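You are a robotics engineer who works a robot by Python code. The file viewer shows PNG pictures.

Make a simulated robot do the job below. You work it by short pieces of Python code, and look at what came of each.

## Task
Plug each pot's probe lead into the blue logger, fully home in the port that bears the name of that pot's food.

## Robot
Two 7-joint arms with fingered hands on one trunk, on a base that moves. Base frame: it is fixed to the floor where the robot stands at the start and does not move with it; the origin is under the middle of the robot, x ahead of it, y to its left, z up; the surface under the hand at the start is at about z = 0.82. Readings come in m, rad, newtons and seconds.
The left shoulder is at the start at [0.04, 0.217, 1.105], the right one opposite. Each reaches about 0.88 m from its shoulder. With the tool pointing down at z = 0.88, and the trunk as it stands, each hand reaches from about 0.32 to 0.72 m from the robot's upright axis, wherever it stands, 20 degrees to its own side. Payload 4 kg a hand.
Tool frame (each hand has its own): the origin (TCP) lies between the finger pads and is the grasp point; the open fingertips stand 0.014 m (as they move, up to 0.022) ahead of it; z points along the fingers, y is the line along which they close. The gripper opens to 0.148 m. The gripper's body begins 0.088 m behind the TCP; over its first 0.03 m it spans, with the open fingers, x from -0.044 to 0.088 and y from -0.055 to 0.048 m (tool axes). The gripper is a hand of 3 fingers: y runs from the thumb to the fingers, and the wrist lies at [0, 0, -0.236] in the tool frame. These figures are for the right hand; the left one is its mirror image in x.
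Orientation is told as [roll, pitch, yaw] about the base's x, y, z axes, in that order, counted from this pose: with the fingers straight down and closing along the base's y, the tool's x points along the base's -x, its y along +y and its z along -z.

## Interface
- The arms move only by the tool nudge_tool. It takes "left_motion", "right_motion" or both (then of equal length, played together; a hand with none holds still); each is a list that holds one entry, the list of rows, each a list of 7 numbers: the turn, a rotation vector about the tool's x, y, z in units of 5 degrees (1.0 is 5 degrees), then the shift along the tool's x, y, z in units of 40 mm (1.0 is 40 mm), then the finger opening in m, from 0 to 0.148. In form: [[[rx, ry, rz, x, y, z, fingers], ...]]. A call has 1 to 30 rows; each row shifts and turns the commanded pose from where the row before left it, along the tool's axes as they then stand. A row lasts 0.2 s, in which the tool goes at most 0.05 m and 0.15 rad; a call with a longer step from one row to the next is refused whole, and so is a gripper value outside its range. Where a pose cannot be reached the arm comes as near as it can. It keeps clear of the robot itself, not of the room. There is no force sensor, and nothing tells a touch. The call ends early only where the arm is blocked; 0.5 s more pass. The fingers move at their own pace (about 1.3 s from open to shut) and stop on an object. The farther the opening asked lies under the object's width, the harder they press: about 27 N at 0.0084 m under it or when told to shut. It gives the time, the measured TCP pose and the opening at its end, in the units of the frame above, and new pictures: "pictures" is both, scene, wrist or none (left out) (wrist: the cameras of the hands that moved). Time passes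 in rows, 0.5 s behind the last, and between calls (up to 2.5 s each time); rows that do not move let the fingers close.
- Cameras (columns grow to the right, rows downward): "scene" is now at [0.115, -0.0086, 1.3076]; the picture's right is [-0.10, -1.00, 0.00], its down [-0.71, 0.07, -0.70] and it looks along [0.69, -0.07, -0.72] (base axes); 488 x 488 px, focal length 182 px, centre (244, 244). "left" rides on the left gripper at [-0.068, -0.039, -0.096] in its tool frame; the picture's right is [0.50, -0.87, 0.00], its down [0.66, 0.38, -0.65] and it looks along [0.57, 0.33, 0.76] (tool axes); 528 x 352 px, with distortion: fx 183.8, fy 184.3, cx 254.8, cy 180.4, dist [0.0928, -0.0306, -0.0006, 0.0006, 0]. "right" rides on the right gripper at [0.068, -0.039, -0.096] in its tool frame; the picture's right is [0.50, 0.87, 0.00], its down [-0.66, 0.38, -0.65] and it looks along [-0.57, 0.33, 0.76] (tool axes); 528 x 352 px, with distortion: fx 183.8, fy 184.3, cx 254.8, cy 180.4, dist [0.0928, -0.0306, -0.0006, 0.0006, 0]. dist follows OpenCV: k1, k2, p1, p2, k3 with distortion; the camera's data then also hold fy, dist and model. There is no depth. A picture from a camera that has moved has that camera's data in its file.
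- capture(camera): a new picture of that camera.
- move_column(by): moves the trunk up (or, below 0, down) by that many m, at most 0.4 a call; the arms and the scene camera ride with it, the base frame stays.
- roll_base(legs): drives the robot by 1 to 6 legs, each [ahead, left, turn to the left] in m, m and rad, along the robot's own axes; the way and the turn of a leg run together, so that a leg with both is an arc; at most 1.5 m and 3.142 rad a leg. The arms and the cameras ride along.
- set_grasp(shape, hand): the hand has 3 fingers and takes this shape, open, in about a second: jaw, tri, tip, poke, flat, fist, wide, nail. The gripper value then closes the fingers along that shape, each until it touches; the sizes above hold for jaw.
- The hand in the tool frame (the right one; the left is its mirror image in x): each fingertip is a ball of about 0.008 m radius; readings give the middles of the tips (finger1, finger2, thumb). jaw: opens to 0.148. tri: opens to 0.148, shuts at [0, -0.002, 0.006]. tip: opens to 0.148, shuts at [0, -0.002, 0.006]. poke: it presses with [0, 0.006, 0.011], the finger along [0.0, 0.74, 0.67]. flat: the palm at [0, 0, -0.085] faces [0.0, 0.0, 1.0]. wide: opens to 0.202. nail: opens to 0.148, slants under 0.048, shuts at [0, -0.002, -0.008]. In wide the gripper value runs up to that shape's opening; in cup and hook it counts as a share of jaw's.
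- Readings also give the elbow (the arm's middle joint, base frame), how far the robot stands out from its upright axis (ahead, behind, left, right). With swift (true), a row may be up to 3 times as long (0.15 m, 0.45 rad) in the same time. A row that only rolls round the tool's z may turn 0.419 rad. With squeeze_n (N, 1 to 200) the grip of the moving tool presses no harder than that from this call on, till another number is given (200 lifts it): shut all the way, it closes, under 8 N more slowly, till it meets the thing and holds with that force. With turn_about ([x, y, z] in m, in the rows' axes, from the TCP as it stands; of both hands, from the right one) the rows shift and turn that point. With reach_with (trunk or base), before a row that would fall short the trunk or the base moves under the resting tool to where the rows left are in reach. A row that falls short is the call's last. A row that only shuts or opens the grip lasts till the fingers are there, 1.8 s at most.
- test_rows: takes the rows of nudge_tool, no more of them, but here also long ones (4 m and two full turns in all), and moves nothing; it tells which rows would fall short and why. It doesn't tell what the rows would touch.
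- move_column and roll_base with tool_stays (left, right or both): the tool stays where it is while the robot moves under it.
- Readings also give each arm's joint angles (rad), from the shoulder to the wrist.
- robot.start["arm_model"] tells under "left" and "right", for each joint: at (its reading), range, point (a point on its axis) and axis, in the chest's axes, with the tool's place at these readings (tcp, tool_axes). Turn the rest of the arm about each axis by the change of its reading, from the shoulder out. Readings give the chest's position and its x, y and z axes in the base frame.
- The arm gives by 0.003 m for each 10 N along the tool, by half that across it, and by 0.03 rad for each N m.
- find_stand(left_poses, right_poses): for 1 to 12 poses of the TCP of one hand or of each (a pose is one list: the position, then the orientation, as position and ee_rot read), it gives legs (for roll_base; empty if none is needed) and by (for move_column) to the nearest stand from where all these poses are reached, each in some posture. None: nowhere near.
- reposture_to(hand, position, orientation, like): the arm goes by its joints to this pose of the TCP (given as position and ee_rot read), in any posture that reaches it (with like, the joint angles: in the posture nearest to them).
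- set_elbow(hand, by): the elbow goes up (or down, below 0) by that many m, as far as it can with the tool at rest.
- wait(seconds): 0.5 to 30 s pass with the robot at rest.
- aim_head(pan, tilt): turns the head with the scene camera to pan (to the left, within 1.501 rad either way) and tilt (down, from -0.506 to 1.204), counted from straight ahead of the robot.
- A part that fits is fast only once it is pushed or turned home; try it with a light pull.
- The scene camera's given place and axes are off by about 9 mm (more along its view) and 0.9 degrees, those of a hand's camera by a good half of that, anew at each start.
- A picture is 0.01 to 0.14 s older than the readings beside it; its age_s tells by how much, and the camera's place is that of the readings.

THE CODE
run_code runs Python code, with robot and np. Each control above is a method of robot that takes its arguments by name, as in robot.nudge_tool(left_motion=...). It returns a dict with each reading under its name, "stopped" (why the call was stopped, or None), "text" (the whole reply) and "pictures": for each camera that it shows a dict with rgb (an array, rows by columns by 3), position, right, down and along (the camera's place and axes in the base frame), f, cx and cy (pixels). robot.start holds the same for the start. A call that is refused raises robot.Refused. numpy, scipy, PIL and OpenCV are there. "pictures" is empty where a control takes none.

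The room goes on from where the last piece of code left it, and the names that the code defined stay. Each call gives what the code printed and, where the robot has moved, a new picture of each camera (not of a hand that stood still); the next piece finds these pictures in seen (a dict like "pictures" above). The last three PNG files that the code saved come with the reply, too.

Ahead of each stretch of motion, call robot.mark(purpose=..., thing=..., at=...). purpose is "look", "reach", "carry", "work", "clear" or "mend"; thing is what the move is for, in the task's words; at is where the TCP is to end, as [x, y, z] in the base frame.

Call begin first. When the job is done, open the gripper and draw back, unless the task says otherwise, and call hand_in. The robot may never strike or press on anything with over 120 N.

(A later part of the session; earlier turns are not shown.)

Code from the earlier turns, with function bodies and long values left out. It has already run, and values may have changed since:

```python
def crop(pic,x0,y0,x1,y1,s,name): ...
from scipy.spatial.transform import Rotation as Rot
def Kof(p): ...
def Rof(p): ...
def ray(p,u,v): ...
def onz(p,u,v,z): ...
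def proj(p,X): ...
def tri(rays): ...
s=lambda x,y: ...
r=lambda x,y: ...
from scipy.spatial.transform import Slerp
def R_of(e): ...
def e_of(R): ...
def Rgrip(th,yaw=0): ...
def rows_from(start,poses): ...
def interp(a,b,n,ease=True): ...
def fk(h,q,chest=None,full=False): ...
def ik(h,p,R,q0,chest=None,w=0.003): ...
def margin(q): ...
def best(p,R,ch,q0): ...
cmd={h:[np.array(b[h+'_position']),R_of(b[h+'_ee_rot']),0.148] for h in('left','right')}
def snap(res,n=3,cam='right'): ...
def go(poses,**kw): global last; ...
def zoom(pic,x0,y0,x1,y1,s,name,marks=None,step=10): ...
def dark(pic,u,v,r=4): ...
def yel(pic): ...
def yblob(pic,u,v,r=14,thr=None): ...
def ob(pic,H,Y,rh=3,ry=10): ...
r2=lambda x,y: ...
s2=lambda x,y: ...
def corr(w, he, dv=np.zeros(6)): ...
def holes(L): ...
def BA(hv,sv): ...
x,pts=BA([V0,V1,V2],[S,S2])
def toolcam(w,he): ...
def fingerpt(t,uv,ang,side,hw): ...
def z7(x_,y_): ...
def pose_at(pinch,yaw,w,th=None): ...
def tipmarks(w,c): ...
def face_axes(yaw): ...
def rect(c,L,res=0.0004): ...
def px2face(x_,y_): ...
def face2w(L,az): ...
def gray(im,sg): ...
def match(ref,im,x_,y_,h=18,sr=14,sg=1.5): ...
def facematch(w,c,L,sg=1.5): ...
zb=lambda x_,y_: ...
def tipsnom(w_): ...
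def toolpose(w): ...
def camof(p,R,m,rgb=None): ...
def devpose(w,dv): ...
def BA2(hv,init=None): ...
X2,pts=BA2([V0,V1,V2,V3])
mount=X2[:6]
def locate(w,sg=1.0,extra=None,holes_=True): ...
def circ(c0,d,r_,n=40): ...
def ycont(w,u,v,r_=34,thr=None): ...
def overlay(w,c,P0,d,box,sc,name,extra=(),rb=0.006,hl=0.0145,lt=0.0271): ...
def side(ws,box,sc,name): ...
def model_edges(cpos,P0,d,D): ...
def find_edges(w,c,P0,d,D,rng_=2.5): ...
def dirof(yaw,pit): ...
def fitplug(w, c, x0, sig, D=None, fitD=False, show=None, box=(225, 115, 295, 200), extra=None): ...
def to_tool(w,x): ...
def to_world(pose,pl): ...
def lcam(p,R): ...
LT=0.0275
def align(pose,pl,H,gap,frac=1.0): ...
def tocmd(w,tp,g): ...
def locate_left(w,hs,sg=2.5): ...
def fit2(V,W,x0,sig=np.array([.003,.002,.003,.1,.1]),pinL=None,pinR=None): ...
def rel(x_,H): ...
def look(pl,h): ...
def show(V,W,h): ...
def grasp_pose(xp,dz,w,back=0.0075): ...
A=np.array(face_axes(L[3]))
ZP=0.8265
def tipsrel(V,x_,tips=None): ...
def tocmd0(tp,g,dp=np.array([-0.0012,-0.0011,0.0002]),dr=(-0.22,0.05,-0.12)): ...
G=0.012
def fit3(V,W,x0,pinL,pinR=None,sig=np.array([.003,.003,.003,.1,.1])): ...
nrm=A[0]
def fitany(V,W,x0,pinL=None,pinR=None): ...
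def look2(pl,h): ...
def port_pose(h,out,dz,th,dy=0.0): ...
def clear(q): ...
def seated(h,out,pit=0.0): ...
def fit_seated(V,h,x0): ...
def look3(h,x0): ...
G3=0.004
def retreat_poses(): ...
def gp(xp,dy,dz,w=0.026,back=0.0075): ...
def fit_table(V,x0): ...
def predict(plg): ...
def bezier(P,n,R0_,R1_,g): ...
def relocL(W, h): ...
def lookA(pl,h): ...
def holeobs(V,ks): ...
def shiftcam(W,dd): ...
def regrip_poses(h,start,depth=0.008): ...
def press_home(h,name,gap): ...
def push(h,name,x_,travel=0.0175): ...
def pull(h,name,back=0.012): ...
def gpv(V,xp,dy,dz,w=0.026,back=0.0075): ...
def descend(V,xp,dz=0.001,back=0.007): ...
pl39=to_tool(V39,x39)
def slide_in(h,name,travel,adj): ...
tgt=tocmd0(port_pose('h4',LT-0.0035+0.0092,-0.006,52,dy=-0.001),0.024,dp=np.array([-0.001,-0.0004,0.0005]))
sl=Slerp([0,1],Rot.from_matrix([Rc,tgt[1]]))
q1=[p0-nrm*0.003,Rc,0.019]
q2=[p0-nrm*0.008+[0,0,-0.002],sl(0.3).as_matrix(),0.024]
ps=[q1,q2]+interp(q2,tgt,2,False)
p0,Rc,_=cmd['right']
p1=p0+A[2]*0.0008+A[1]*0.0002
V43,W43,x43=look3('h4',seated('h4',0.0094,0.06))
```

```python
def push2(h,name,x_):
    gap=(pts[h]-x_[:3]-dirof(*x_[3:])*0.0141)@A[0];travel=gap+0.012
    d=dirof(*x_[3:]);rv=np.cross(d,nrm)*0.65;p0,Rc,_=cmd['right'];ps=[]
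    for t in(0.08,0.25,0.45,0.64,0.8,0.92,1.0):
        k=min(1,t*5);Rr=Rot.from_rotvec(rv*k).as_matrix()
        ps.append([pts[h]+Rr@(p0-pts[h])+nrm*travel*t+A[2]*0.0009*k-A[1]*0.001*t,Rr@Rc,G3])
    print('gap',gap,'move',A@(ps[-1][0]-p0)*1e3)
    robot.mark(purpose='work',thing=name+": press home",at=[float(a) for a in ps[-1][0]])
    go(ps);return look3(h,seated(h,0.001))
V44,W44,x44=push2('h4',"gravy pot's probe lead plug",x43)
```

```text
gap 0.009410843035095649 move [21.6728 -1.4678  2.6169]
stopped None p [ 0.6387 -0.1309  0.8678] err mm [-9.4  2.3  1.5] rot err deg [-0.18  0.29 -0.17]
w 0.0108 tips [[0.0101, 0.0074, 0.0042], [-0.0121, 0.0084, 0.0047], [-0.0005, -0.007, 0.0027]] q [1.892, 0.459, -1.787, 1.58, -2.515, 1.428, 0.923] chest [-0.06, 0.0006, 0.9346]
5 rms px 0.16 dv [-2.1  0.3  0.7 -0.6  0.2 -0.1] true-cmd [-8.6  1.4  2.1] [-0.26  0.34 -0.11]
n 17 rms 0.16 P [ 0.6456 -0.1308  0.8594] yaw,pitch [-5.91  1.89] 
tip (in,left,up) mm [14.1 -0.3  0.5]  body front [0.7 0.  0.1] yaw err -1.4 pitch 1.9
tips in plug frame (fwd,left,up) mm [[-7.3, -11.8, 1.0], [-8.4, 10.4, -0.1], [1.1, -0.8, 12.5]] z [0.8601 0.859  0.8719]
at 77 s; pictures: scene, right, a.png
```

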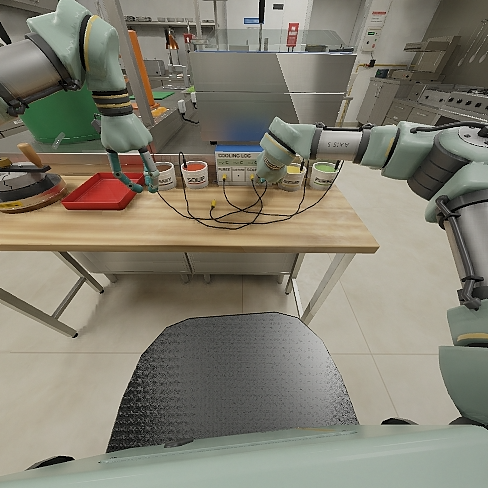

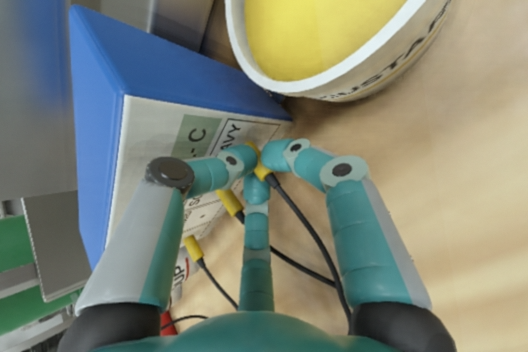

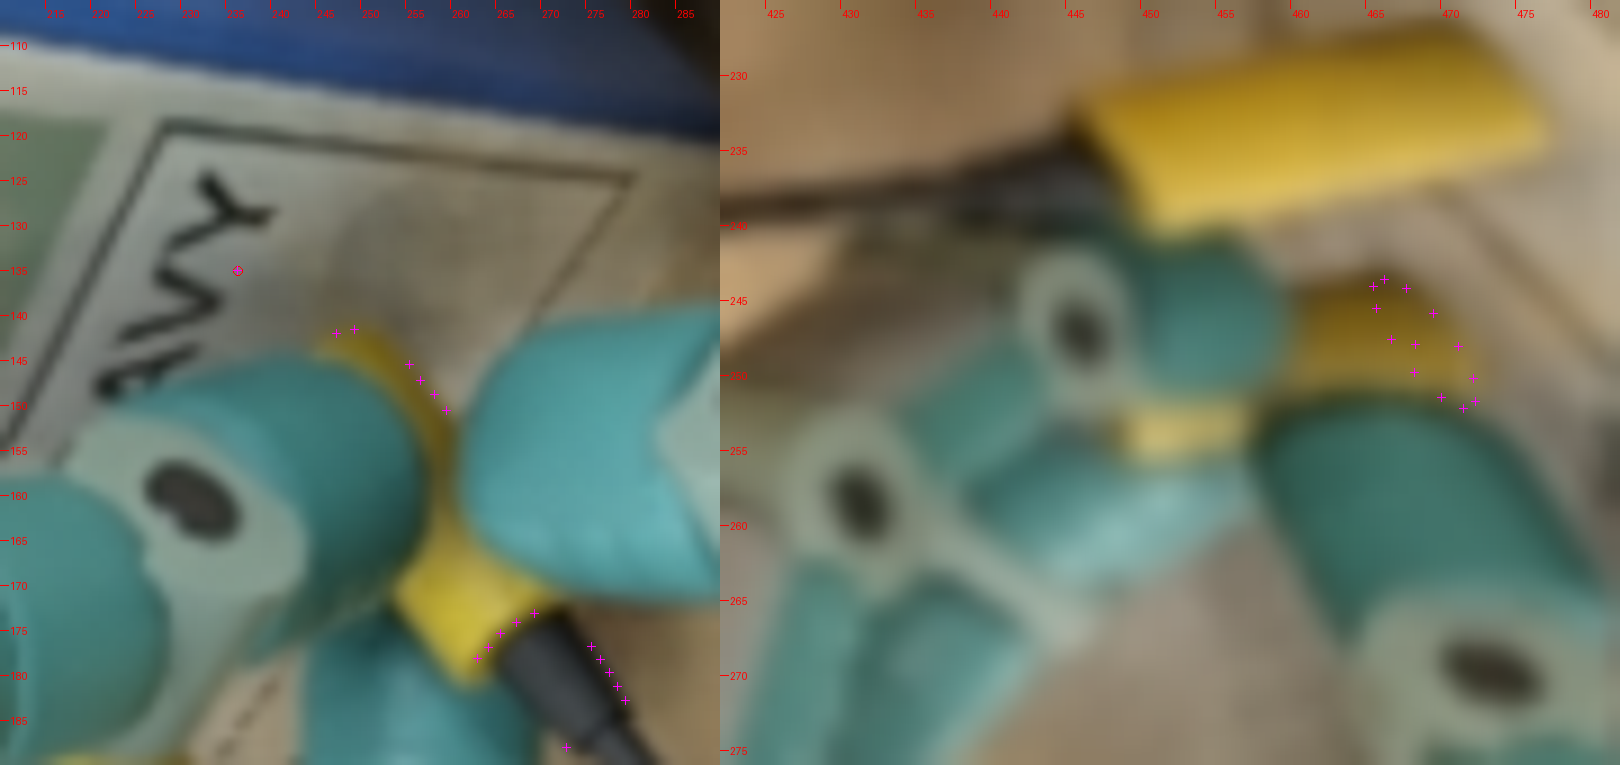

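```python
V45,W45,x45=pull('h4',"gravy pot's probe lead plug",0.0125)
Sx=robot.capture(camera='scene')['pictures']['scene'];zoom(Sx,140,140,340,250,6.5,'b.png')
cs=corr(Sx,x[6:12]);q=yblob(Sx,213,204,7);print(q,onz(cs,*q,ZP))
```

```text
stopped None p [ 0.6368 -0.1322  0.8676] err mm [ 1.  -1.   1.3] rot err deg [-0.32 -0.22 -0.17]
w 0.0109 tips [[0.0109, 0.0044, 0.0051], [-0.0127, 0.0057, 0.0047], [0.0004, -0.0091, 0.0034]] q [1.899, 0.469, -1.791, 1.621, -2.543, 1.443, 0.953] chest [-0.055, 0.001, 0.9349]
5 rms px 0.08 dv [-0.  -0.3  0.5 -0.5  0.1 -0.1] true-cmd [ 0.5 -0.5  0.9] [-0.33 -0.21 -0.16]
n 17 rms 0.06 P [ 0.6453 -0.1309  0.8597] yaw,pitch [-5.19  1.11] 
tip (in,left,up) mm [13.8 -0.   0.4]  body front [0.4 0.1 0.1] yaw err -0.7 pitch 1.1
tips in plug frame (fwd,left,up) mm [[-7.6, -12.5, 1.1], [-9.4, 11.0, 0.3], [-0.1, -1.8, 12.2]] z [0.8606 0.8598 0.8719]
[212.9521 203.5517] [0.5424 0.0464 0.8265]
at 78 s; pictures: scene, a.png, b.png
```

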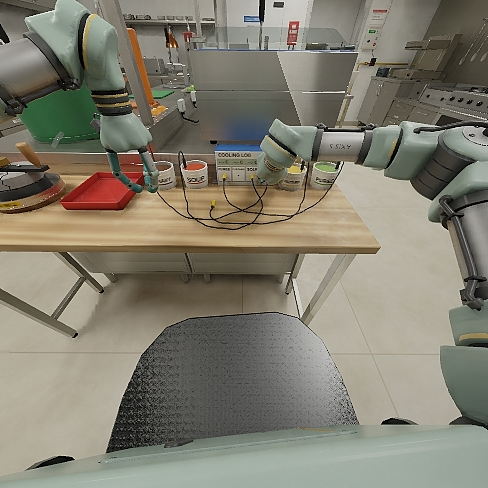

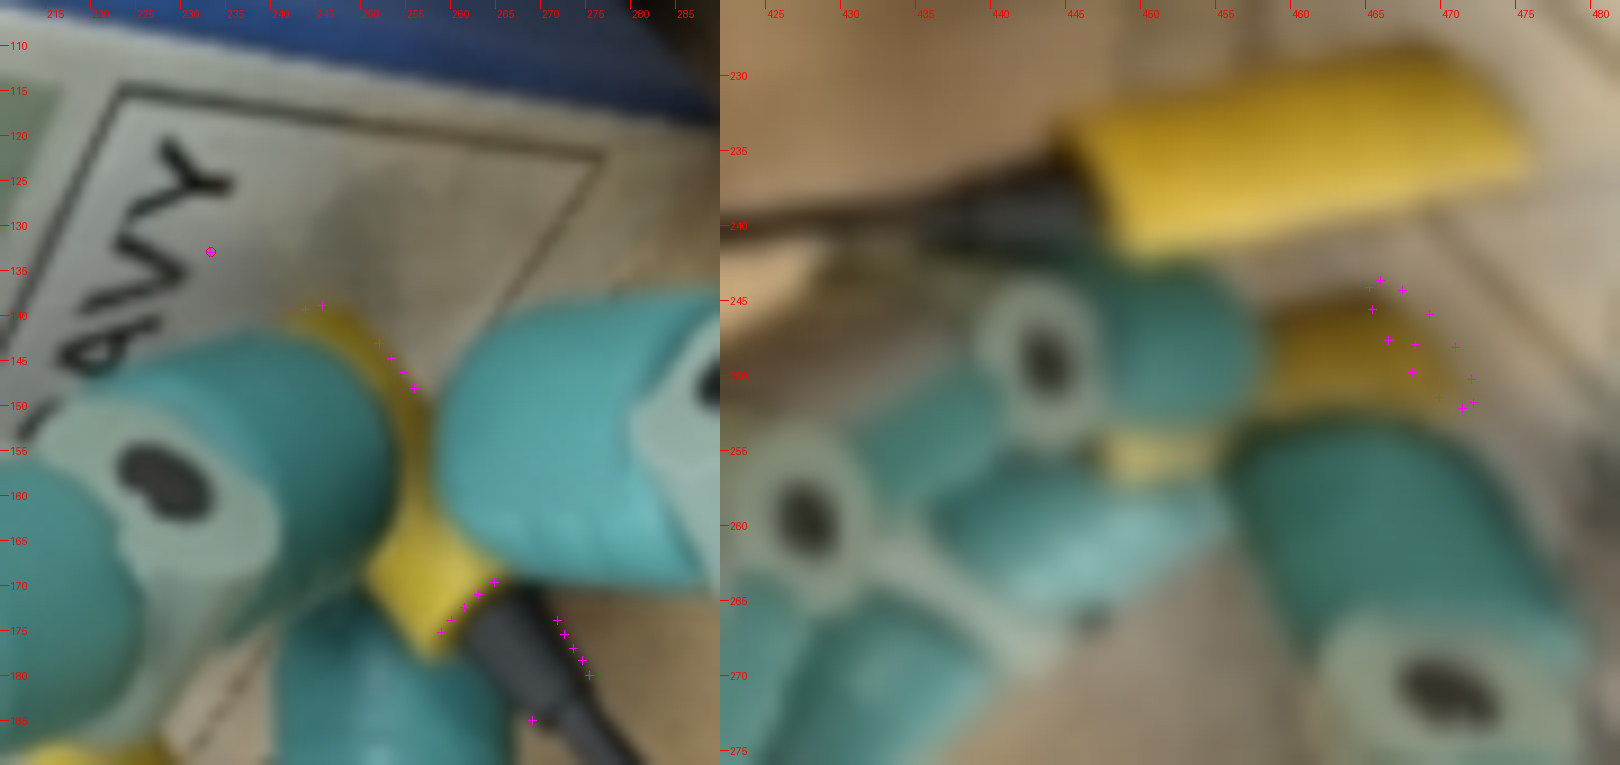

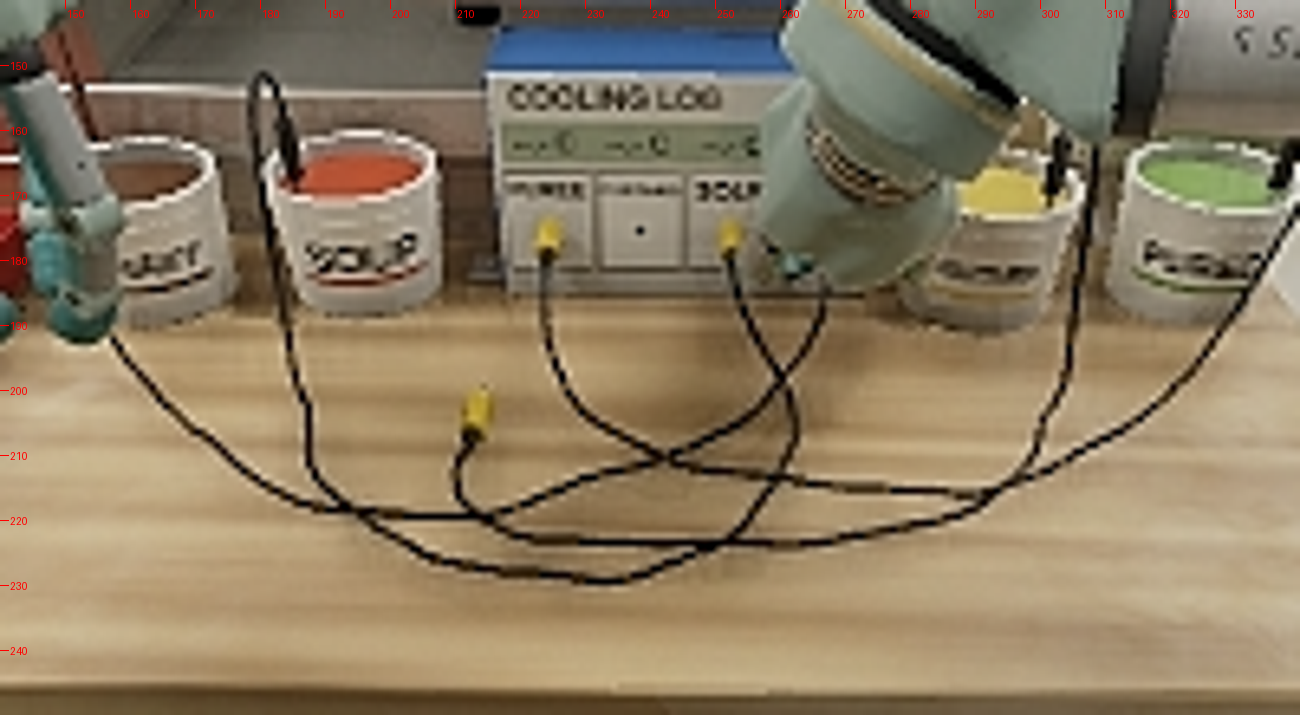

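```python
ps=retreat_poses()
xp1=np.array([0.5438,0.0468,ZP,np.radians(-3),0])
tgt=gp(xp1,0.0,0.010)
st_=[ps[-1][0],ps[-1][1],0.026]
ps2=bezier([st_[0],st_[0]+[-0.05,0.02,0.035],tgt[0]+[0.0,-0.01,0.07],tgt[0]],12,st_[1],tgt[1],0.026)
for q in ps2: print((q[0]+tipsnom(.026)@q[1].T)[:2].round(3).tolist())
tr=robot.test_rows(right_motion=[rows_from(cmd['right'],ps+ps2)])['text'];print(tr)
if 'short' not in tr:
    robot.mark(purpose='clear',thing="gravy pot's probe lead plug",at=[float(a) for a in ps[-1][0]])
    go(ps)
    V46,W46,x46=look3('h4',seated('h4',0.0))
    robot.mark(purpose='reach',thing="custard pot's probe lead plug",at=[float(a) for a in tgt[0]])
    go(ps2)
    V47=snap(last);V47['tp']=toolpose(V47);V47['pose']=V47['tp'];V47['cam']=camof(*V47['pose'],mount,V47['rgb'])
    x47=fit_table(V47,xp1);tipsrel(V47,x47);print((V47['pose'][0]-V47['cmd'][0])*1e3)
    zoom(V47,130,60,400,330,4,'b.png',V47['mk'])
```

```text
[[0.607, -0.143, 0.872], [0.609, -0.107, 0.872]]
[[0.597, -0.135, 0.878], [0.6, -0.099, 0.878]]
[[0.587, -0.121, 0.884], [0.589, -0.085, 0.884]]
[[0.576, -0.102, 0.888], [0.578, -0.066, 0.888]]
[[0.565, -0.08, 0.89], [0.568, -0.044, 0.89]]
[[0.556, -0.055, 0.89], [0.558, -0.019, 0.89]]
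[[0.549, -0.031, 0.886], [0.551, 0.006, 0.886]]
[[0.543, -0.009, 0.879], [0.545, 0.027, 0.879]]
[[0.539, 0.008, 0.869], [0.541, 0.045, 0.869]]
[[0.536, 0.02, 0.857], [0.538, 0.057, 0.857]]
[[0.535, 0.027, 0.845], [0.537, 0.064, 0.845]]
[[0.535, 0.03, 0.834], [0.537, 0.066, 0.834]]
every row is in reach
right fingertips at the last pose, as now bent (base frame): [[0.537, 0.036, 0.838], [0.537, 0.059, 0.838], [0.547, 0.046, 0.849]]
stopped None p [ 0.6164 -0.1296  0.8767] err mm [-2.4  0.3 -1.6] rot err deg [-0.41  0.25 -0.17]
w 0.026 tips [[0.0168, 0.0097, 0.0047], [-0.0178, 0.0103, 0.0062], [0.0, -0.0204, 0.0057]] q [1.932, 0.483, -1.791, 1.688, -2.534, 1.491, 0.965] chest [-0.0564, -0.0, 0.9349]
6 rms px 0.04 dv [-0.9  0.3 -0.5  0.1  0.2  0. ] true-cmd [-2.1  0.3 -1.3] [-0.34  0.25 -0.18]
n 45 rms 0.14 P [ 0.645  -0.131   0.8594] yaw,pitch [-4.79  1.81] 
tip (in,left,up) mm [13.5  0.   0.5]  body front [0.1 0.1 0.1] yaw err -0.3 pitch 1.8
tips in plug frame (fwd,left,up) mm [[-30.6, -17.8, 8.2], [-30.6, 16.8, 6.7], [-9.7, -0.6, 29.5]] z [0.8667 0.8652 0.8886]
stopped None p [0.5378 0.048  0.8443] err mm [-1.2 -0.  -1.5] rot err deg [-0.41 -0.29 -0.03]
w 0.0267 tips [[0.0179, 0.0107, 0.0059], [-0.0178, 0.0103, 0.0062], [0.0003, -0.0205, 0.0066]] q [1.944, 0.077, -1.787, 1.662, -2.515, 1.698, 1.187] chest [-0.0569, 0.0016, 0.9338]
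n 46 rms 0.17 P [0.5457 0.0488 0.8265] yaw,pitch [-6.65  0.41] 
tips in plug frame (fwd,left,up) mm [[-9.5, -19.8, 6.8], [-11.4, 15.9, 6.8], [12.2, -0.6, 27.9]] z [0.8333 0.8332 0.8545]
[-0.6665  0.0213 -0.9362]
at 83 s; pictures: scene, right, a.png, b.png
```

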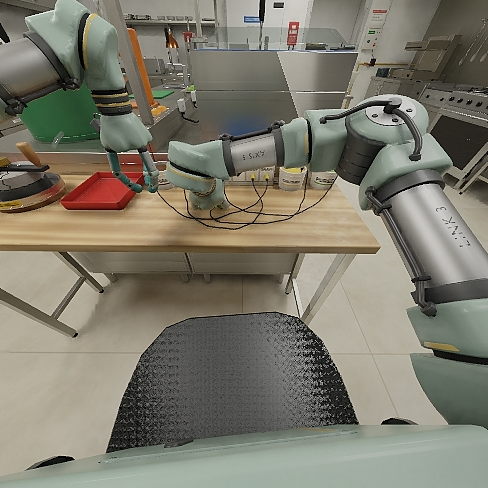

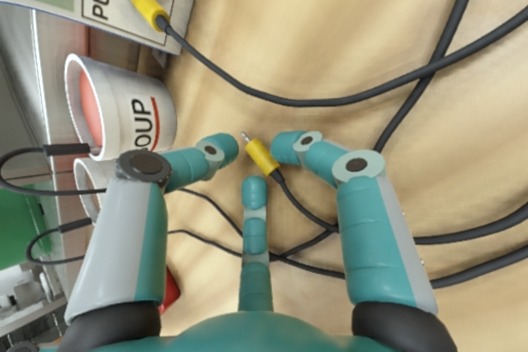

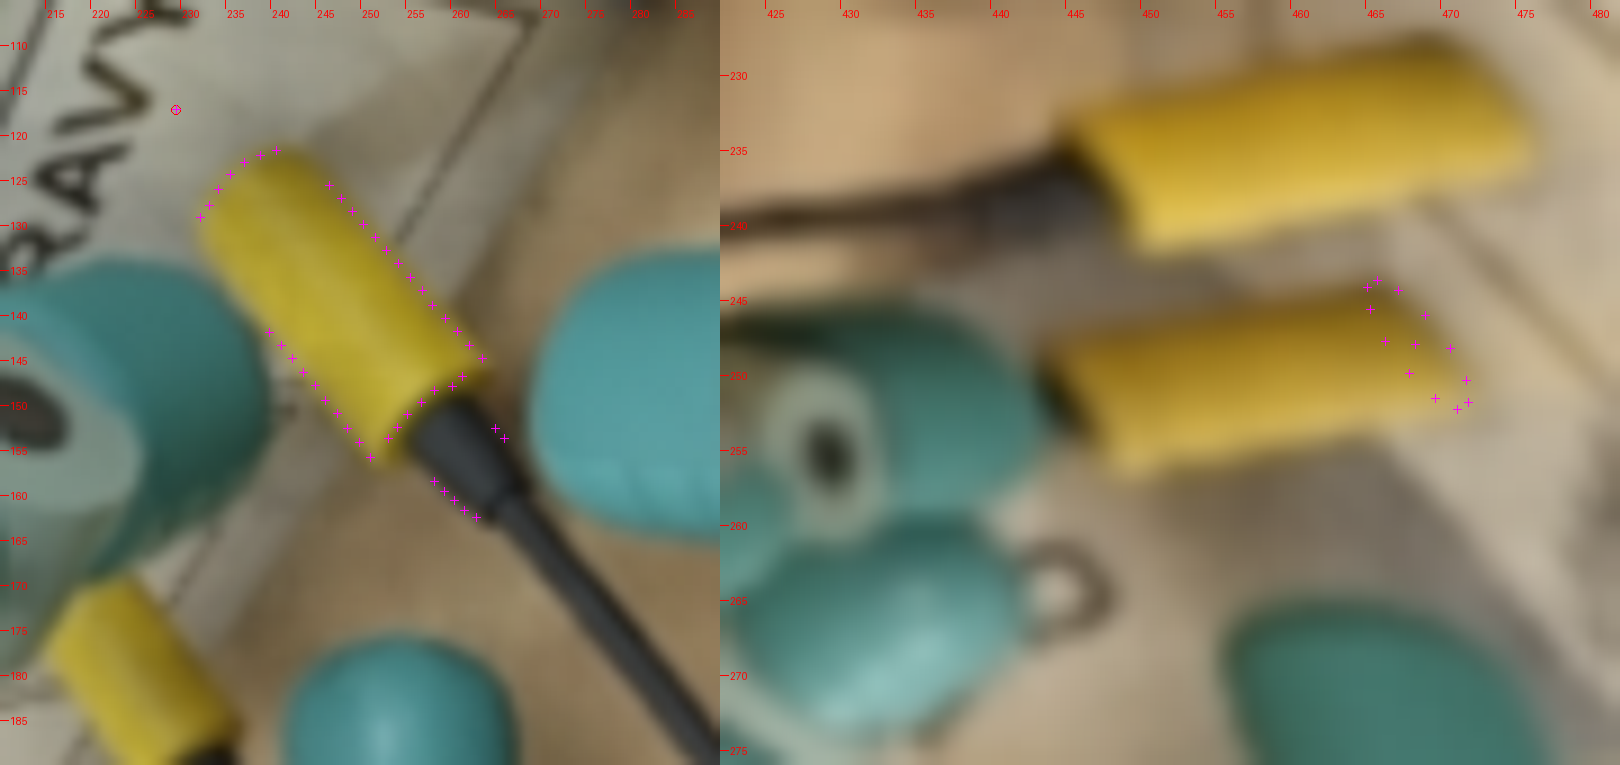

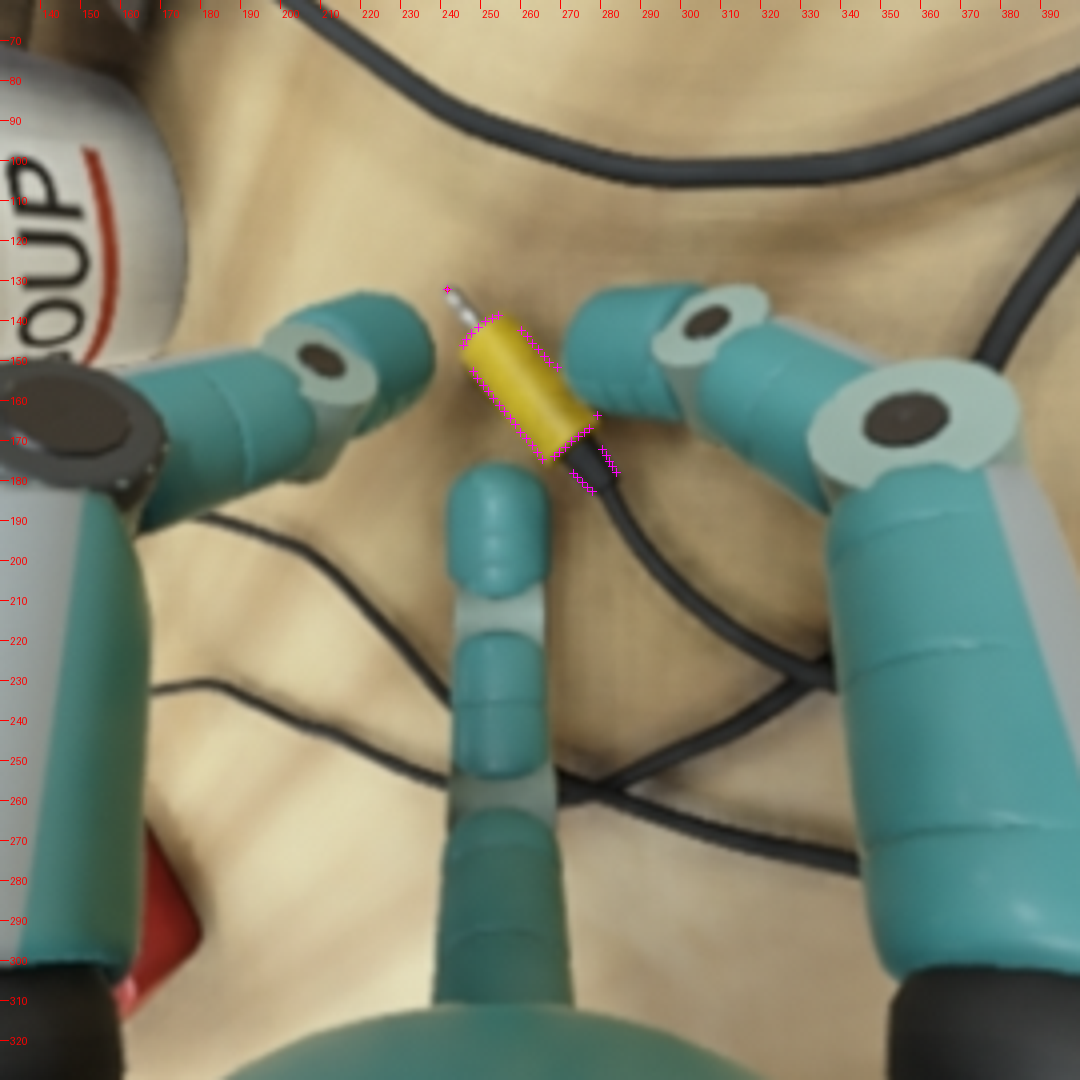

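```python
x47[4]=0
ps=descend(V47,x47,dz=0.0003,back=0.0075)
robot.mark(purpose='reach',thing="custard pot's probe lead plug",at=[float(a) for a in ps[-1][0]])
go(ps)
V48=snap(last);V48['tp']=toolpose(V48);V48['pose']=V48['tp'];V48['cam']=camof(*V48['pose'],mount,V48['rgb'])
x48=fit_table(V48,x47);tipsrel(V48,x48);print((V48['pose'][0]-V48['cmd'][0])*1e3)
zoom(V48,200,100,320,220,8,'a.png',V48['mk'])
```

```text
stopped None p [0.5379 0.0489 0.8378] err mm [-2.3 -0.6  0.5] rot err deg [-0.27  0.02  0.1 ]
w 0.0208 tips [[0.0153, 0.0083, 0.0057], [-0.015, 0.0084, 0.0052], [0.0, -0.0179, 0.006]] q [1.937, 0.049, -1.798, 1.627, -2.513, 1.733, 1.218] chest [-0.0571, 0.0016, 0.9339]
n 35 rms 0.18 P [0.5465 0.0491 0.8265] yaw,pitch [-6.32 -0.07] 
tips in plug frame (fwd,left,up) mm [[-9.4, -16.3, 1.6], [-9.7, 14.0, 2.0], [9.8, -1.1, 19.6]] z [0.8282 0.8285 0.8461]
[-1.0622 -0.6688  0.7784]
at 84 s; pictures: scene, right, a.png
```

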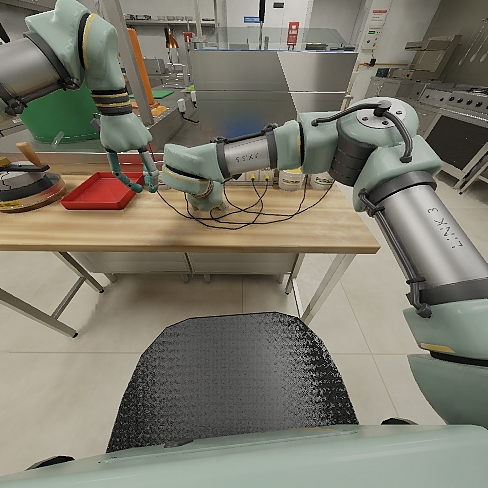

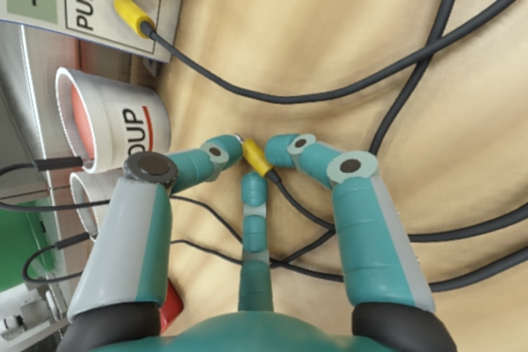

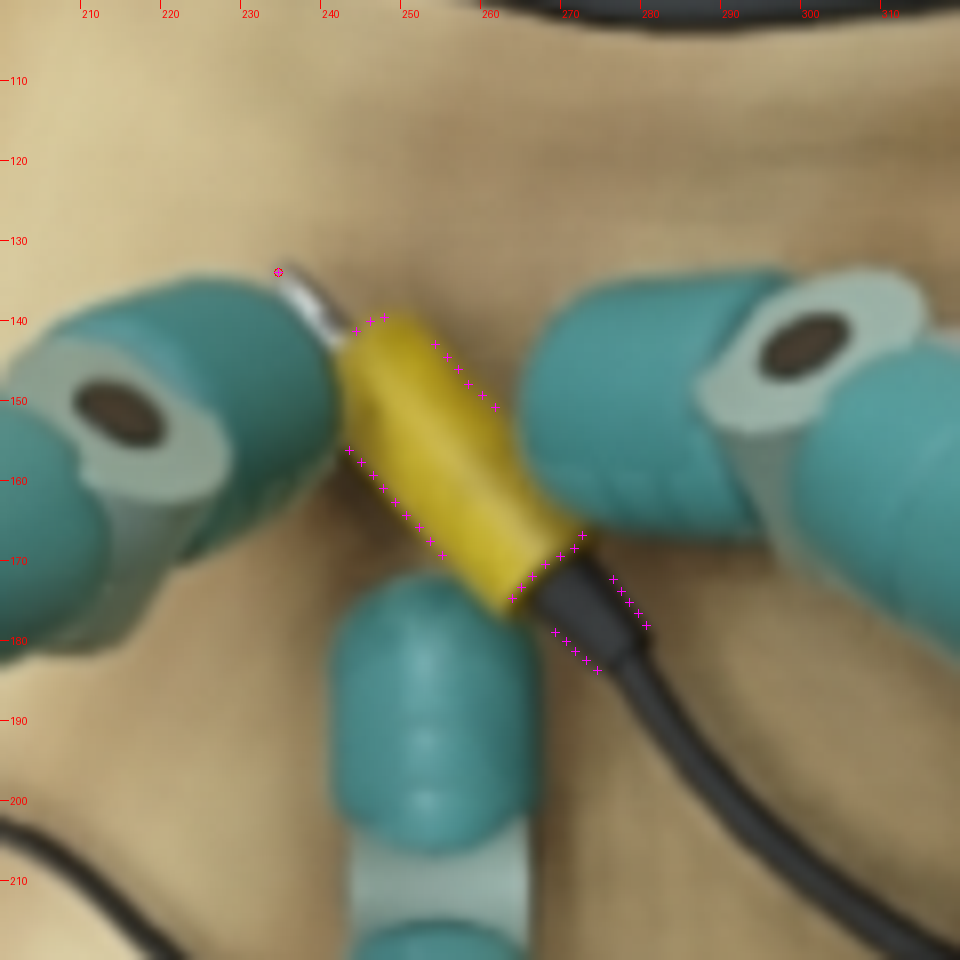

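```python
pl48=to_tool(V48,x48);plp=predict(pl48);print(pl48,plp,pl39)
plp=(plp[0]+np.array([-0.0006,0.0004,0.0006]),plp[1])
p0,Rc,_=cmd['right']
tgt=tocmd0(align(V48['pose'],plp,pts['h2'],0.007),G,dp=np.array([-0.0015,-0.0008,-0.0002]))
up1=p0+[0,0,0.005];up2=p0+[0.001,0.0,0.015]
ps=[[p0,Rc,G],[p0,Rc,G],[up1,Rc,G],[up2,Rc,G]]+bezier([up2,up2+[0.004,-0.005,0.05],np.array([0.565,-0.036,tgt[0][2]+0.018]),tgt[0]],11,Rc,tgt[1],G)
for q in ps: print((q[0]+q[1]@plp[0]).round(3),end=' ')
tr=robot.test_rows(right_motion=[rows_from(cmd['right'],ps)])['text'];print(tr)
if 'short' not in tr:
    robot.mark(purpose='carry',thing="custard pot's probe lead plug to the CUSTARD port",at=[float(a) for a in tgt[0]])
    go(ps,squeeze_n=6)
    FREE=['h2']
    V49,W49,x49=lookA(plp,'h2')
```

```text
(array([-0.001 ,  0.0027,  0.0134]), array([-0.0031, -0.722 ,  0.6919])) (array([-0.0007,  0.0002,  0.0133]), array([ 0.0134, -0.7436,  0.6685])) (array([-0.0013,  0.0011,  0.0136]), array([ 0.0621, -0.7596,  0.6474]))
[0.549 0.05  0.827] [0.549 0.05  0.827] [0.549 0.05  0.832] [0.55  0.05  0.842] [0.551 0.048 0.85 ] [0.553 0.044 0.859] [0.556 0.036 0.867] [0.561 0.025 0.873] [0.567 0.013 0.876] [ 0.576 -0.001  0.876] [ 0.586 -0.014  0.874] [ 0.598 -0.023  0.871] [ 0.611 -0.03   0.867] [ 0.623 -0.033  0.863] [ 0.634 -0.033  0.86 ] every row is in reach
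right fingertips at the last pose, as now bent (base frame): [[0.62, -0.05, 0.861], [0.621, -0.02, 0.862], [0.64, -0.036, 0.878]]
stopped None p [ 0.6237 -0.0349  0.8694] err mm [-0.9 -0.7 -1.3] rot err deg [-0.14  0.01  0.05]
w 0.0174 tips [[0.0133, 0.0048, 0.0042], [-0.0124, 0.0054, 0.0039], [0.0003, -0.0114, 0.0028]] q [1.913, 0.225, -1.754, 1.419, -2.391, 1.543, 0.887] chest [-0.0566, 0.0013, 0.9338]
9 rms px 0.23 dv [-0.5 -0.6 -0.8  0.6  0.7 -0.4] true-cmd [-0.8 -1.4 -1.4] [-0.05  0.05  0.04]
left shift [[-0.01, 0.49]]
rigid: tip (in,left,up) mm [-6.3 -0.4 -1.2]  body front [-19.7  -0.4  -1.2] yaw err 0.2 pitch -0.0
n 23 rms 0.11 P [ 0.6327 -0.035   0.8595] yaw,pitch [-5.71 -0.35] 
tip (in,left,up) mm [-6.3 -1.3 -0.5]  body front [-19.7  -1.1  -0.4] yaw err -1.2 pitch -0.4
tips in plug frame (fwd,left,up) mm [[-9.1, -14.7, 3.4], [-10.7, 11.0, 3.3], [1.5, -1.3, 15.4]] z [0.8629 0.8629 0.8749]
at 88 s; pictures: scene, right, a.png, b.png
```

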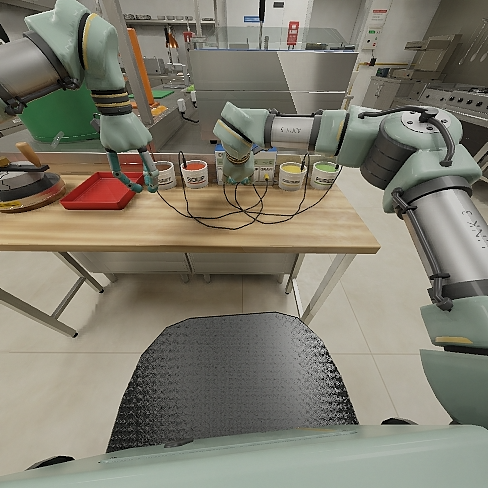

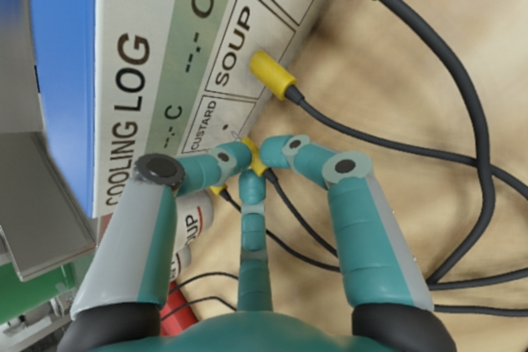

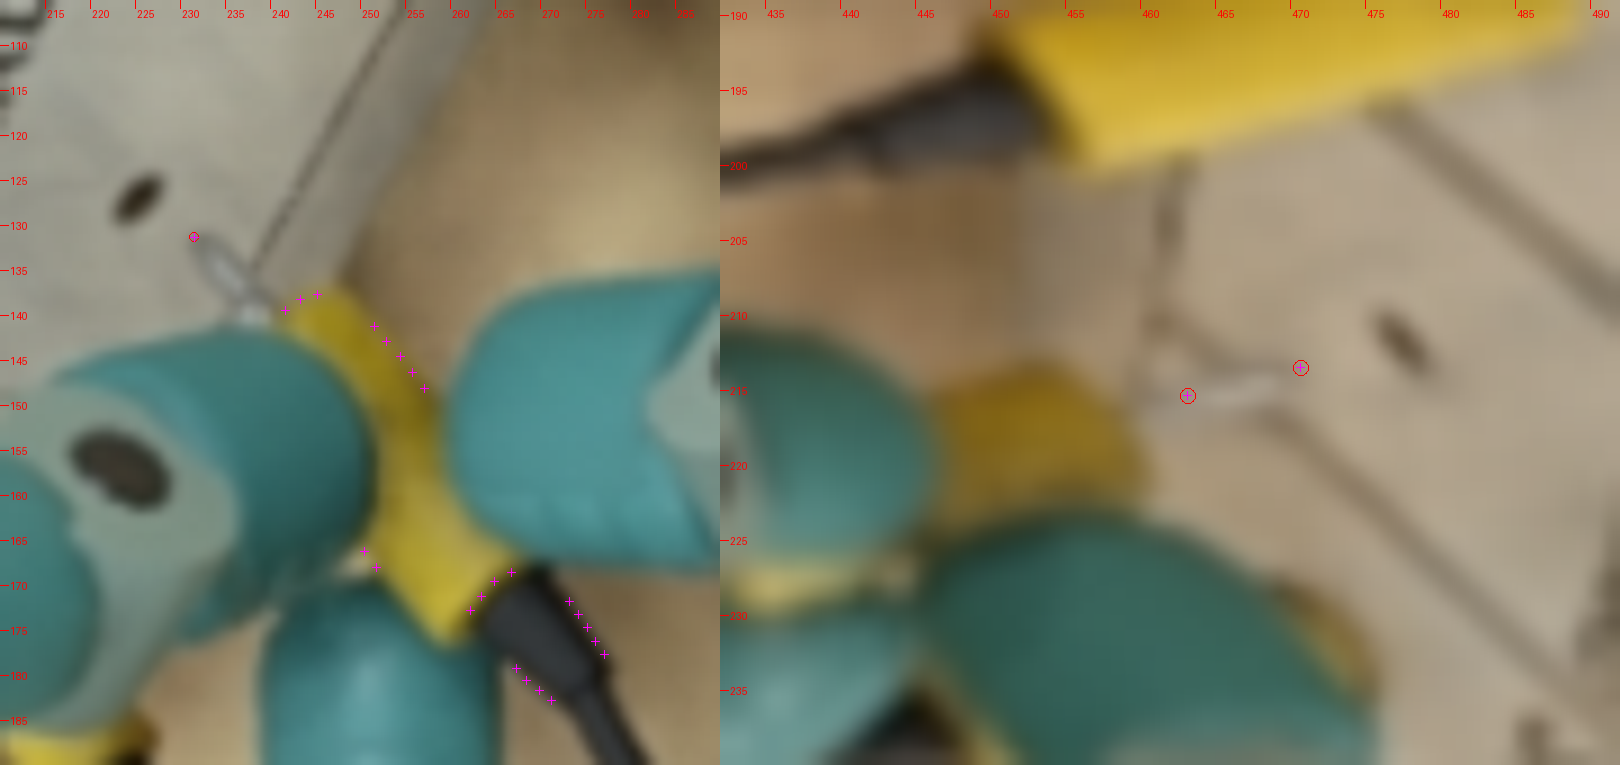

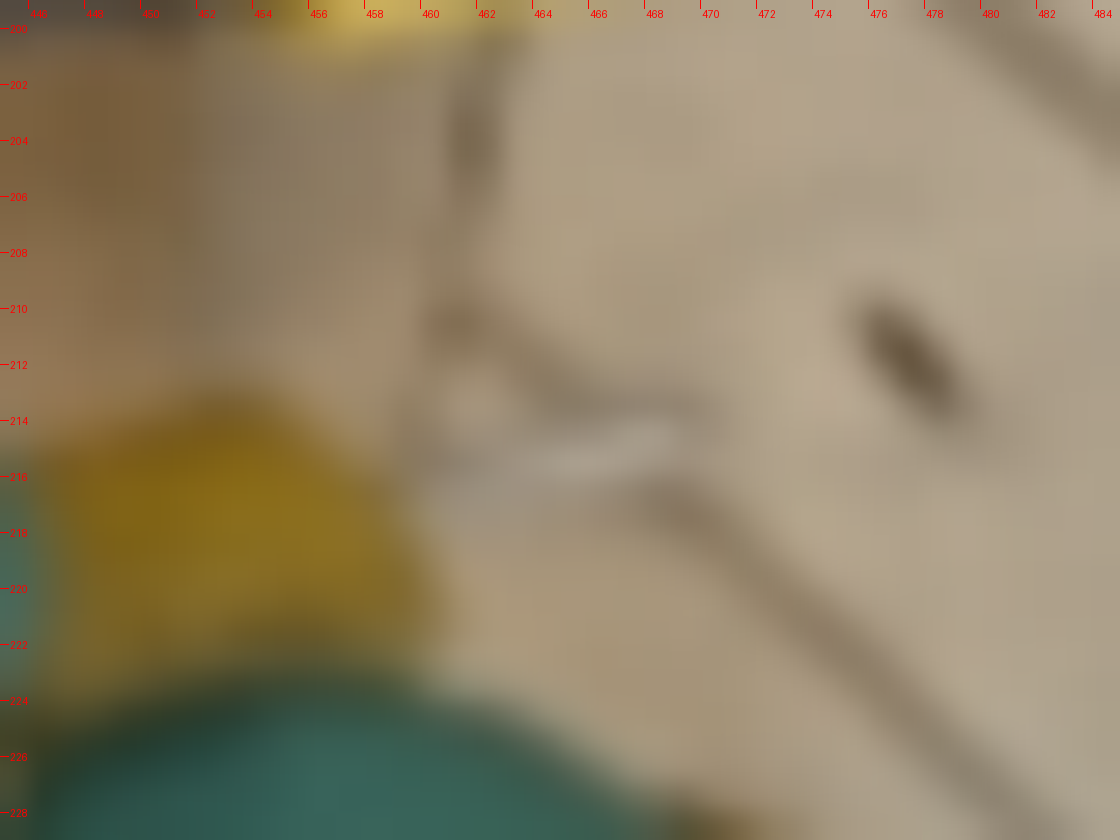

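```python
locate(V49,extra=holeobs(V49,['h2']));holeobs(V49,['h2'])
shiftcam(W49,[-0.01,0.49])
x49=fit3(V49,W49,x49,pinL=[(453.5,218.2),(461,216.0),(468,214.3)],pinR=[(233.3,133.3),(237.7,138.2)]);rel(x49,pts['h2']);tipsrel(V49,x49)
pl49=to_tool(V49,x49)
a1=tocmd(V49,align(V49['pose'],pl49,pts['h2'],0.003,0.3),G);a1[0]=a1[0]-A[1]*0.0005
a2=tocmd(V49,align(V49['pose'],pl49,pts['h2'],-0.0022,0.3),G);a2[0]=a2[0]-A[1]*0.0005
print(A@(a2[0]-cmd['right'][0])*1e3)
robot.mark(purpose='work',thing="custard pot's probe lead plug into the CUSTARD port",at=[float(a) for a in a2[0]])
go(interp(cmd['right'],a1,2,False)+interp(a1,a2,2,False))
V50,W50,x50=lookA(pl49,'h2')
```

```text
{'h2': [0.02, -0.17]}
10 rms px 0.22 dv [-0.5 -0.6 -0.8  0.8  0.8 -0.3] true-cmd [-0.8 -1.4 -1.4] [-0.04  0.05  0.04]
{'h2': [0.02, -0.15]}
n [23, 0] rms 0.37 P [ 0.6327 -0.0349  0.8593] yaw,pitch [-5.7 -0.5]
tip (in,left,up) mm [-6.2 -1.2 -0.8]  body front [-19.6  -0.9  -0.7] yaw err -1.2 pitch -0.5
tips in plug frame (fwd,left,up) mm [[-9.1, -14.8, 3.6], [-10.7, 10.9, 3.5], [1.4, -1.4, 15.6]] z [0.8629 0.8629 0.8749]
[8.4031 0.488  0.6784]
stopped None p [ 0.6316 -0.0375  0.8718] err mm [-1.4 -3.2  0.4] rot err deg [-0.02  0.16 -0.3 ]
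w 0.0174 tips [[0.0133, 0.0048, 0.0042], [-0.0124, 0.0054, 0.0039], [0.0003, -0.0114, 0.0028]] q [1.908, 0.216, -1.751, 1.377, -2.381, 1.529, 0.86] chest [-0.0567, 0.0013, 0.9338]
7 rms px 0.2 dv [-0.   0.1 -0.3  1.5  0.3  0.1] true-cmd [-1.  -1.5 -0.4] [ 0.07  0.18 -0.32]
left shift [[-0.83, 0.01]]
rigid: tip (in,left,up) mm [ 2.  -0.9  0.9]  body front [-11.4  -0.6   1. ] yaw err -1.2 pitch -0.5
n 21 rms 0.15 P [ 0.6409 -0.035   0.8605] yaw,pitch [-5.16 -1.5 ] 
tip (in,left,up) mm [ 2.  -0.4 -0. ]  body front [-11.4  -0.3   0.3] yaw err -0.7 pitch -1.5
tips in plug frame (fwd,left,up) mm [[-9.3, -14.9, 3.8], [-10.6, 10.8, 3.8], [1.1, -1.7, 16.1]] z [0.8646 0.8645 0.8765]
at 89 s; pictures: scene, right, a.png, b.png
```

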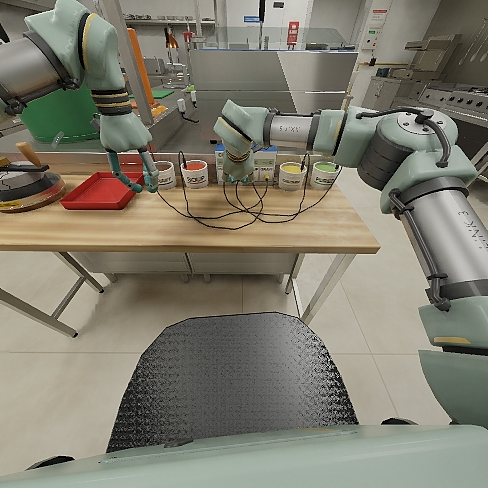

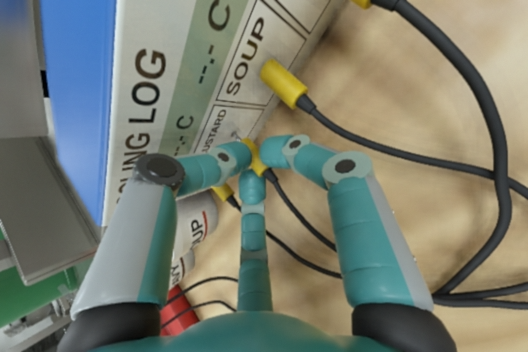

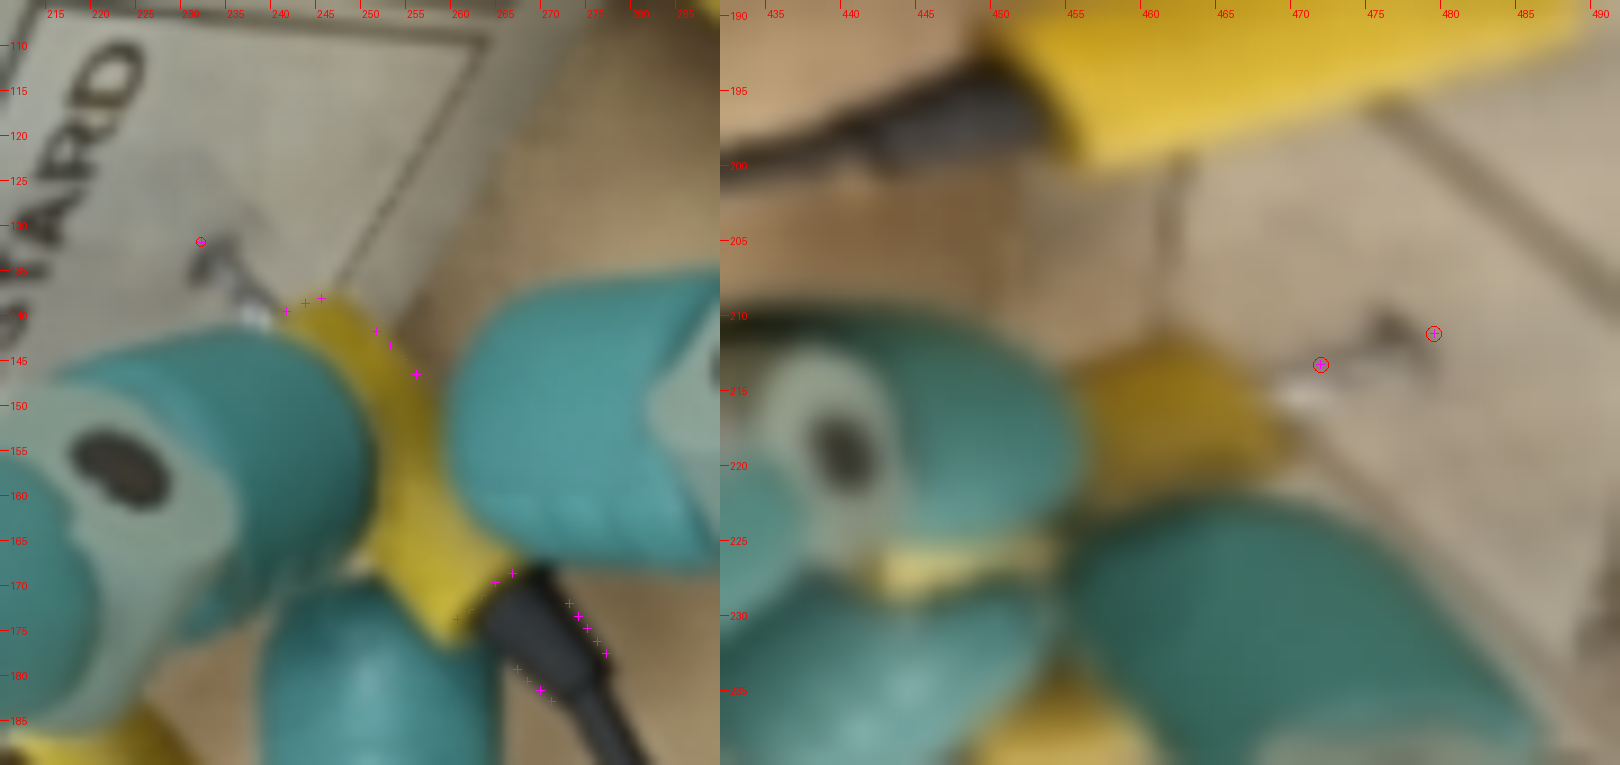

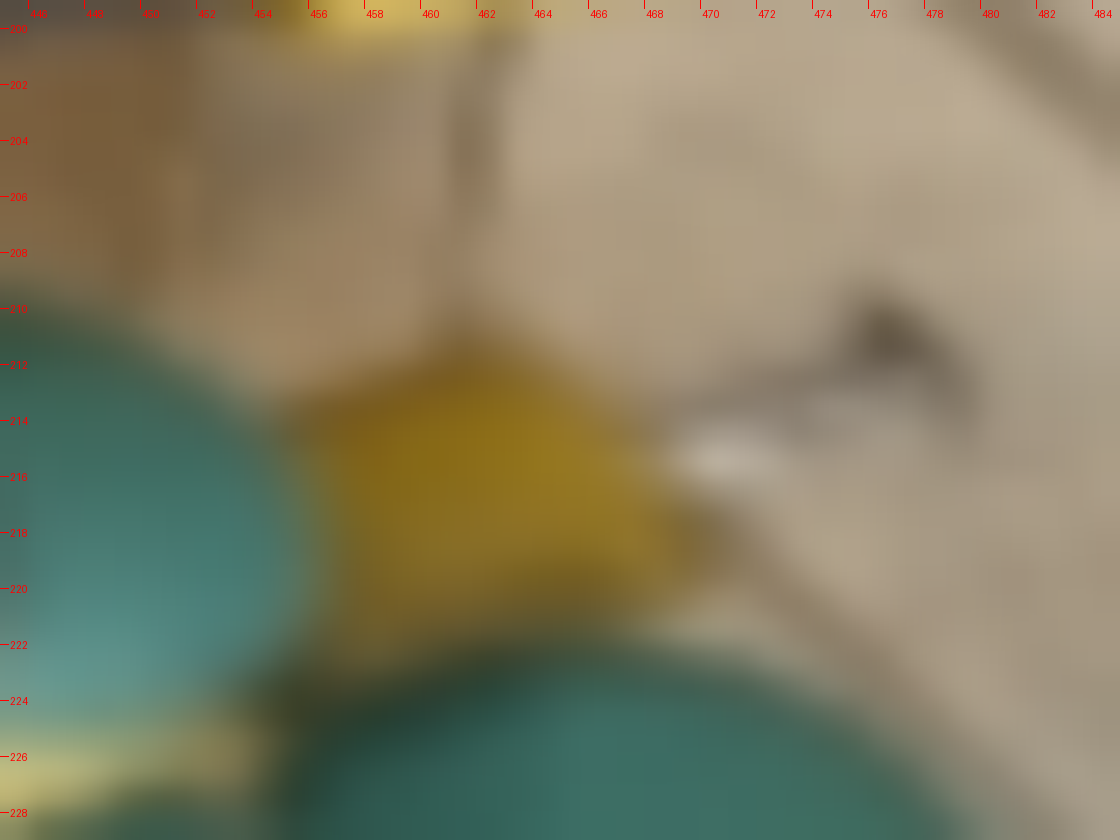

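```python
p0,Rc,_=cmd['right'];adj=-A[2]*0.0004
ps=[[p0+nrm*0.0065*t+adj,Rc,G] for t in(0.25,0.6,1.0)]
robot.mark(purpose='work',thing="custard pot's probe lead plug into the CUSTARD port",at=[float(a) for a in ps[-1][0]])
go(ps);V51,W51,x51=look3('h2',seated('h2',0.0075))
```

```text
stopped None p [ 0.6358 -0.0359  0.8709] err mm [-3.7 -1.1 -0.1] rot err deg [-0.07  0.16 -0.36]
w 0.0177 tips [[0.0119, 0.006, 0.0037], [-0.0124, 0.0054, 0.0039], [0.0003, -0.0114, 0.0028]] q [1.901, 0.211, -1.749, 1.351, -2.375, 1.52, 0.845] chest [-0.0573, 0.0013, 0.9338]
7 rms px 0.21 dv [-0.8 -0.4 -0.2  1.5  0.1  0.1] true-cmd [-3.3 -1.5 -0.5] [ 0.07  0.26 -0.33]
n 21 rms 0.19 P [ 0.6438 -0.0351  0.8598] yaw,pitch [-4.37  0.24] 
tip (in,left,up) mm [4.8 0.1 0.1]  body front [-8.6  0.1  0. ] yaw err 0.1 pitch 0.2
tips in plug frame (fwd,left,up) mm [[-9.3, -13.8, 3.9], [-9.1, 10.6, 4.3], [2.9, -2.1, 16.3]] z [0.8637 0.8641 0.876 ]
at 90 s; pictures: scene, right, a.png
```

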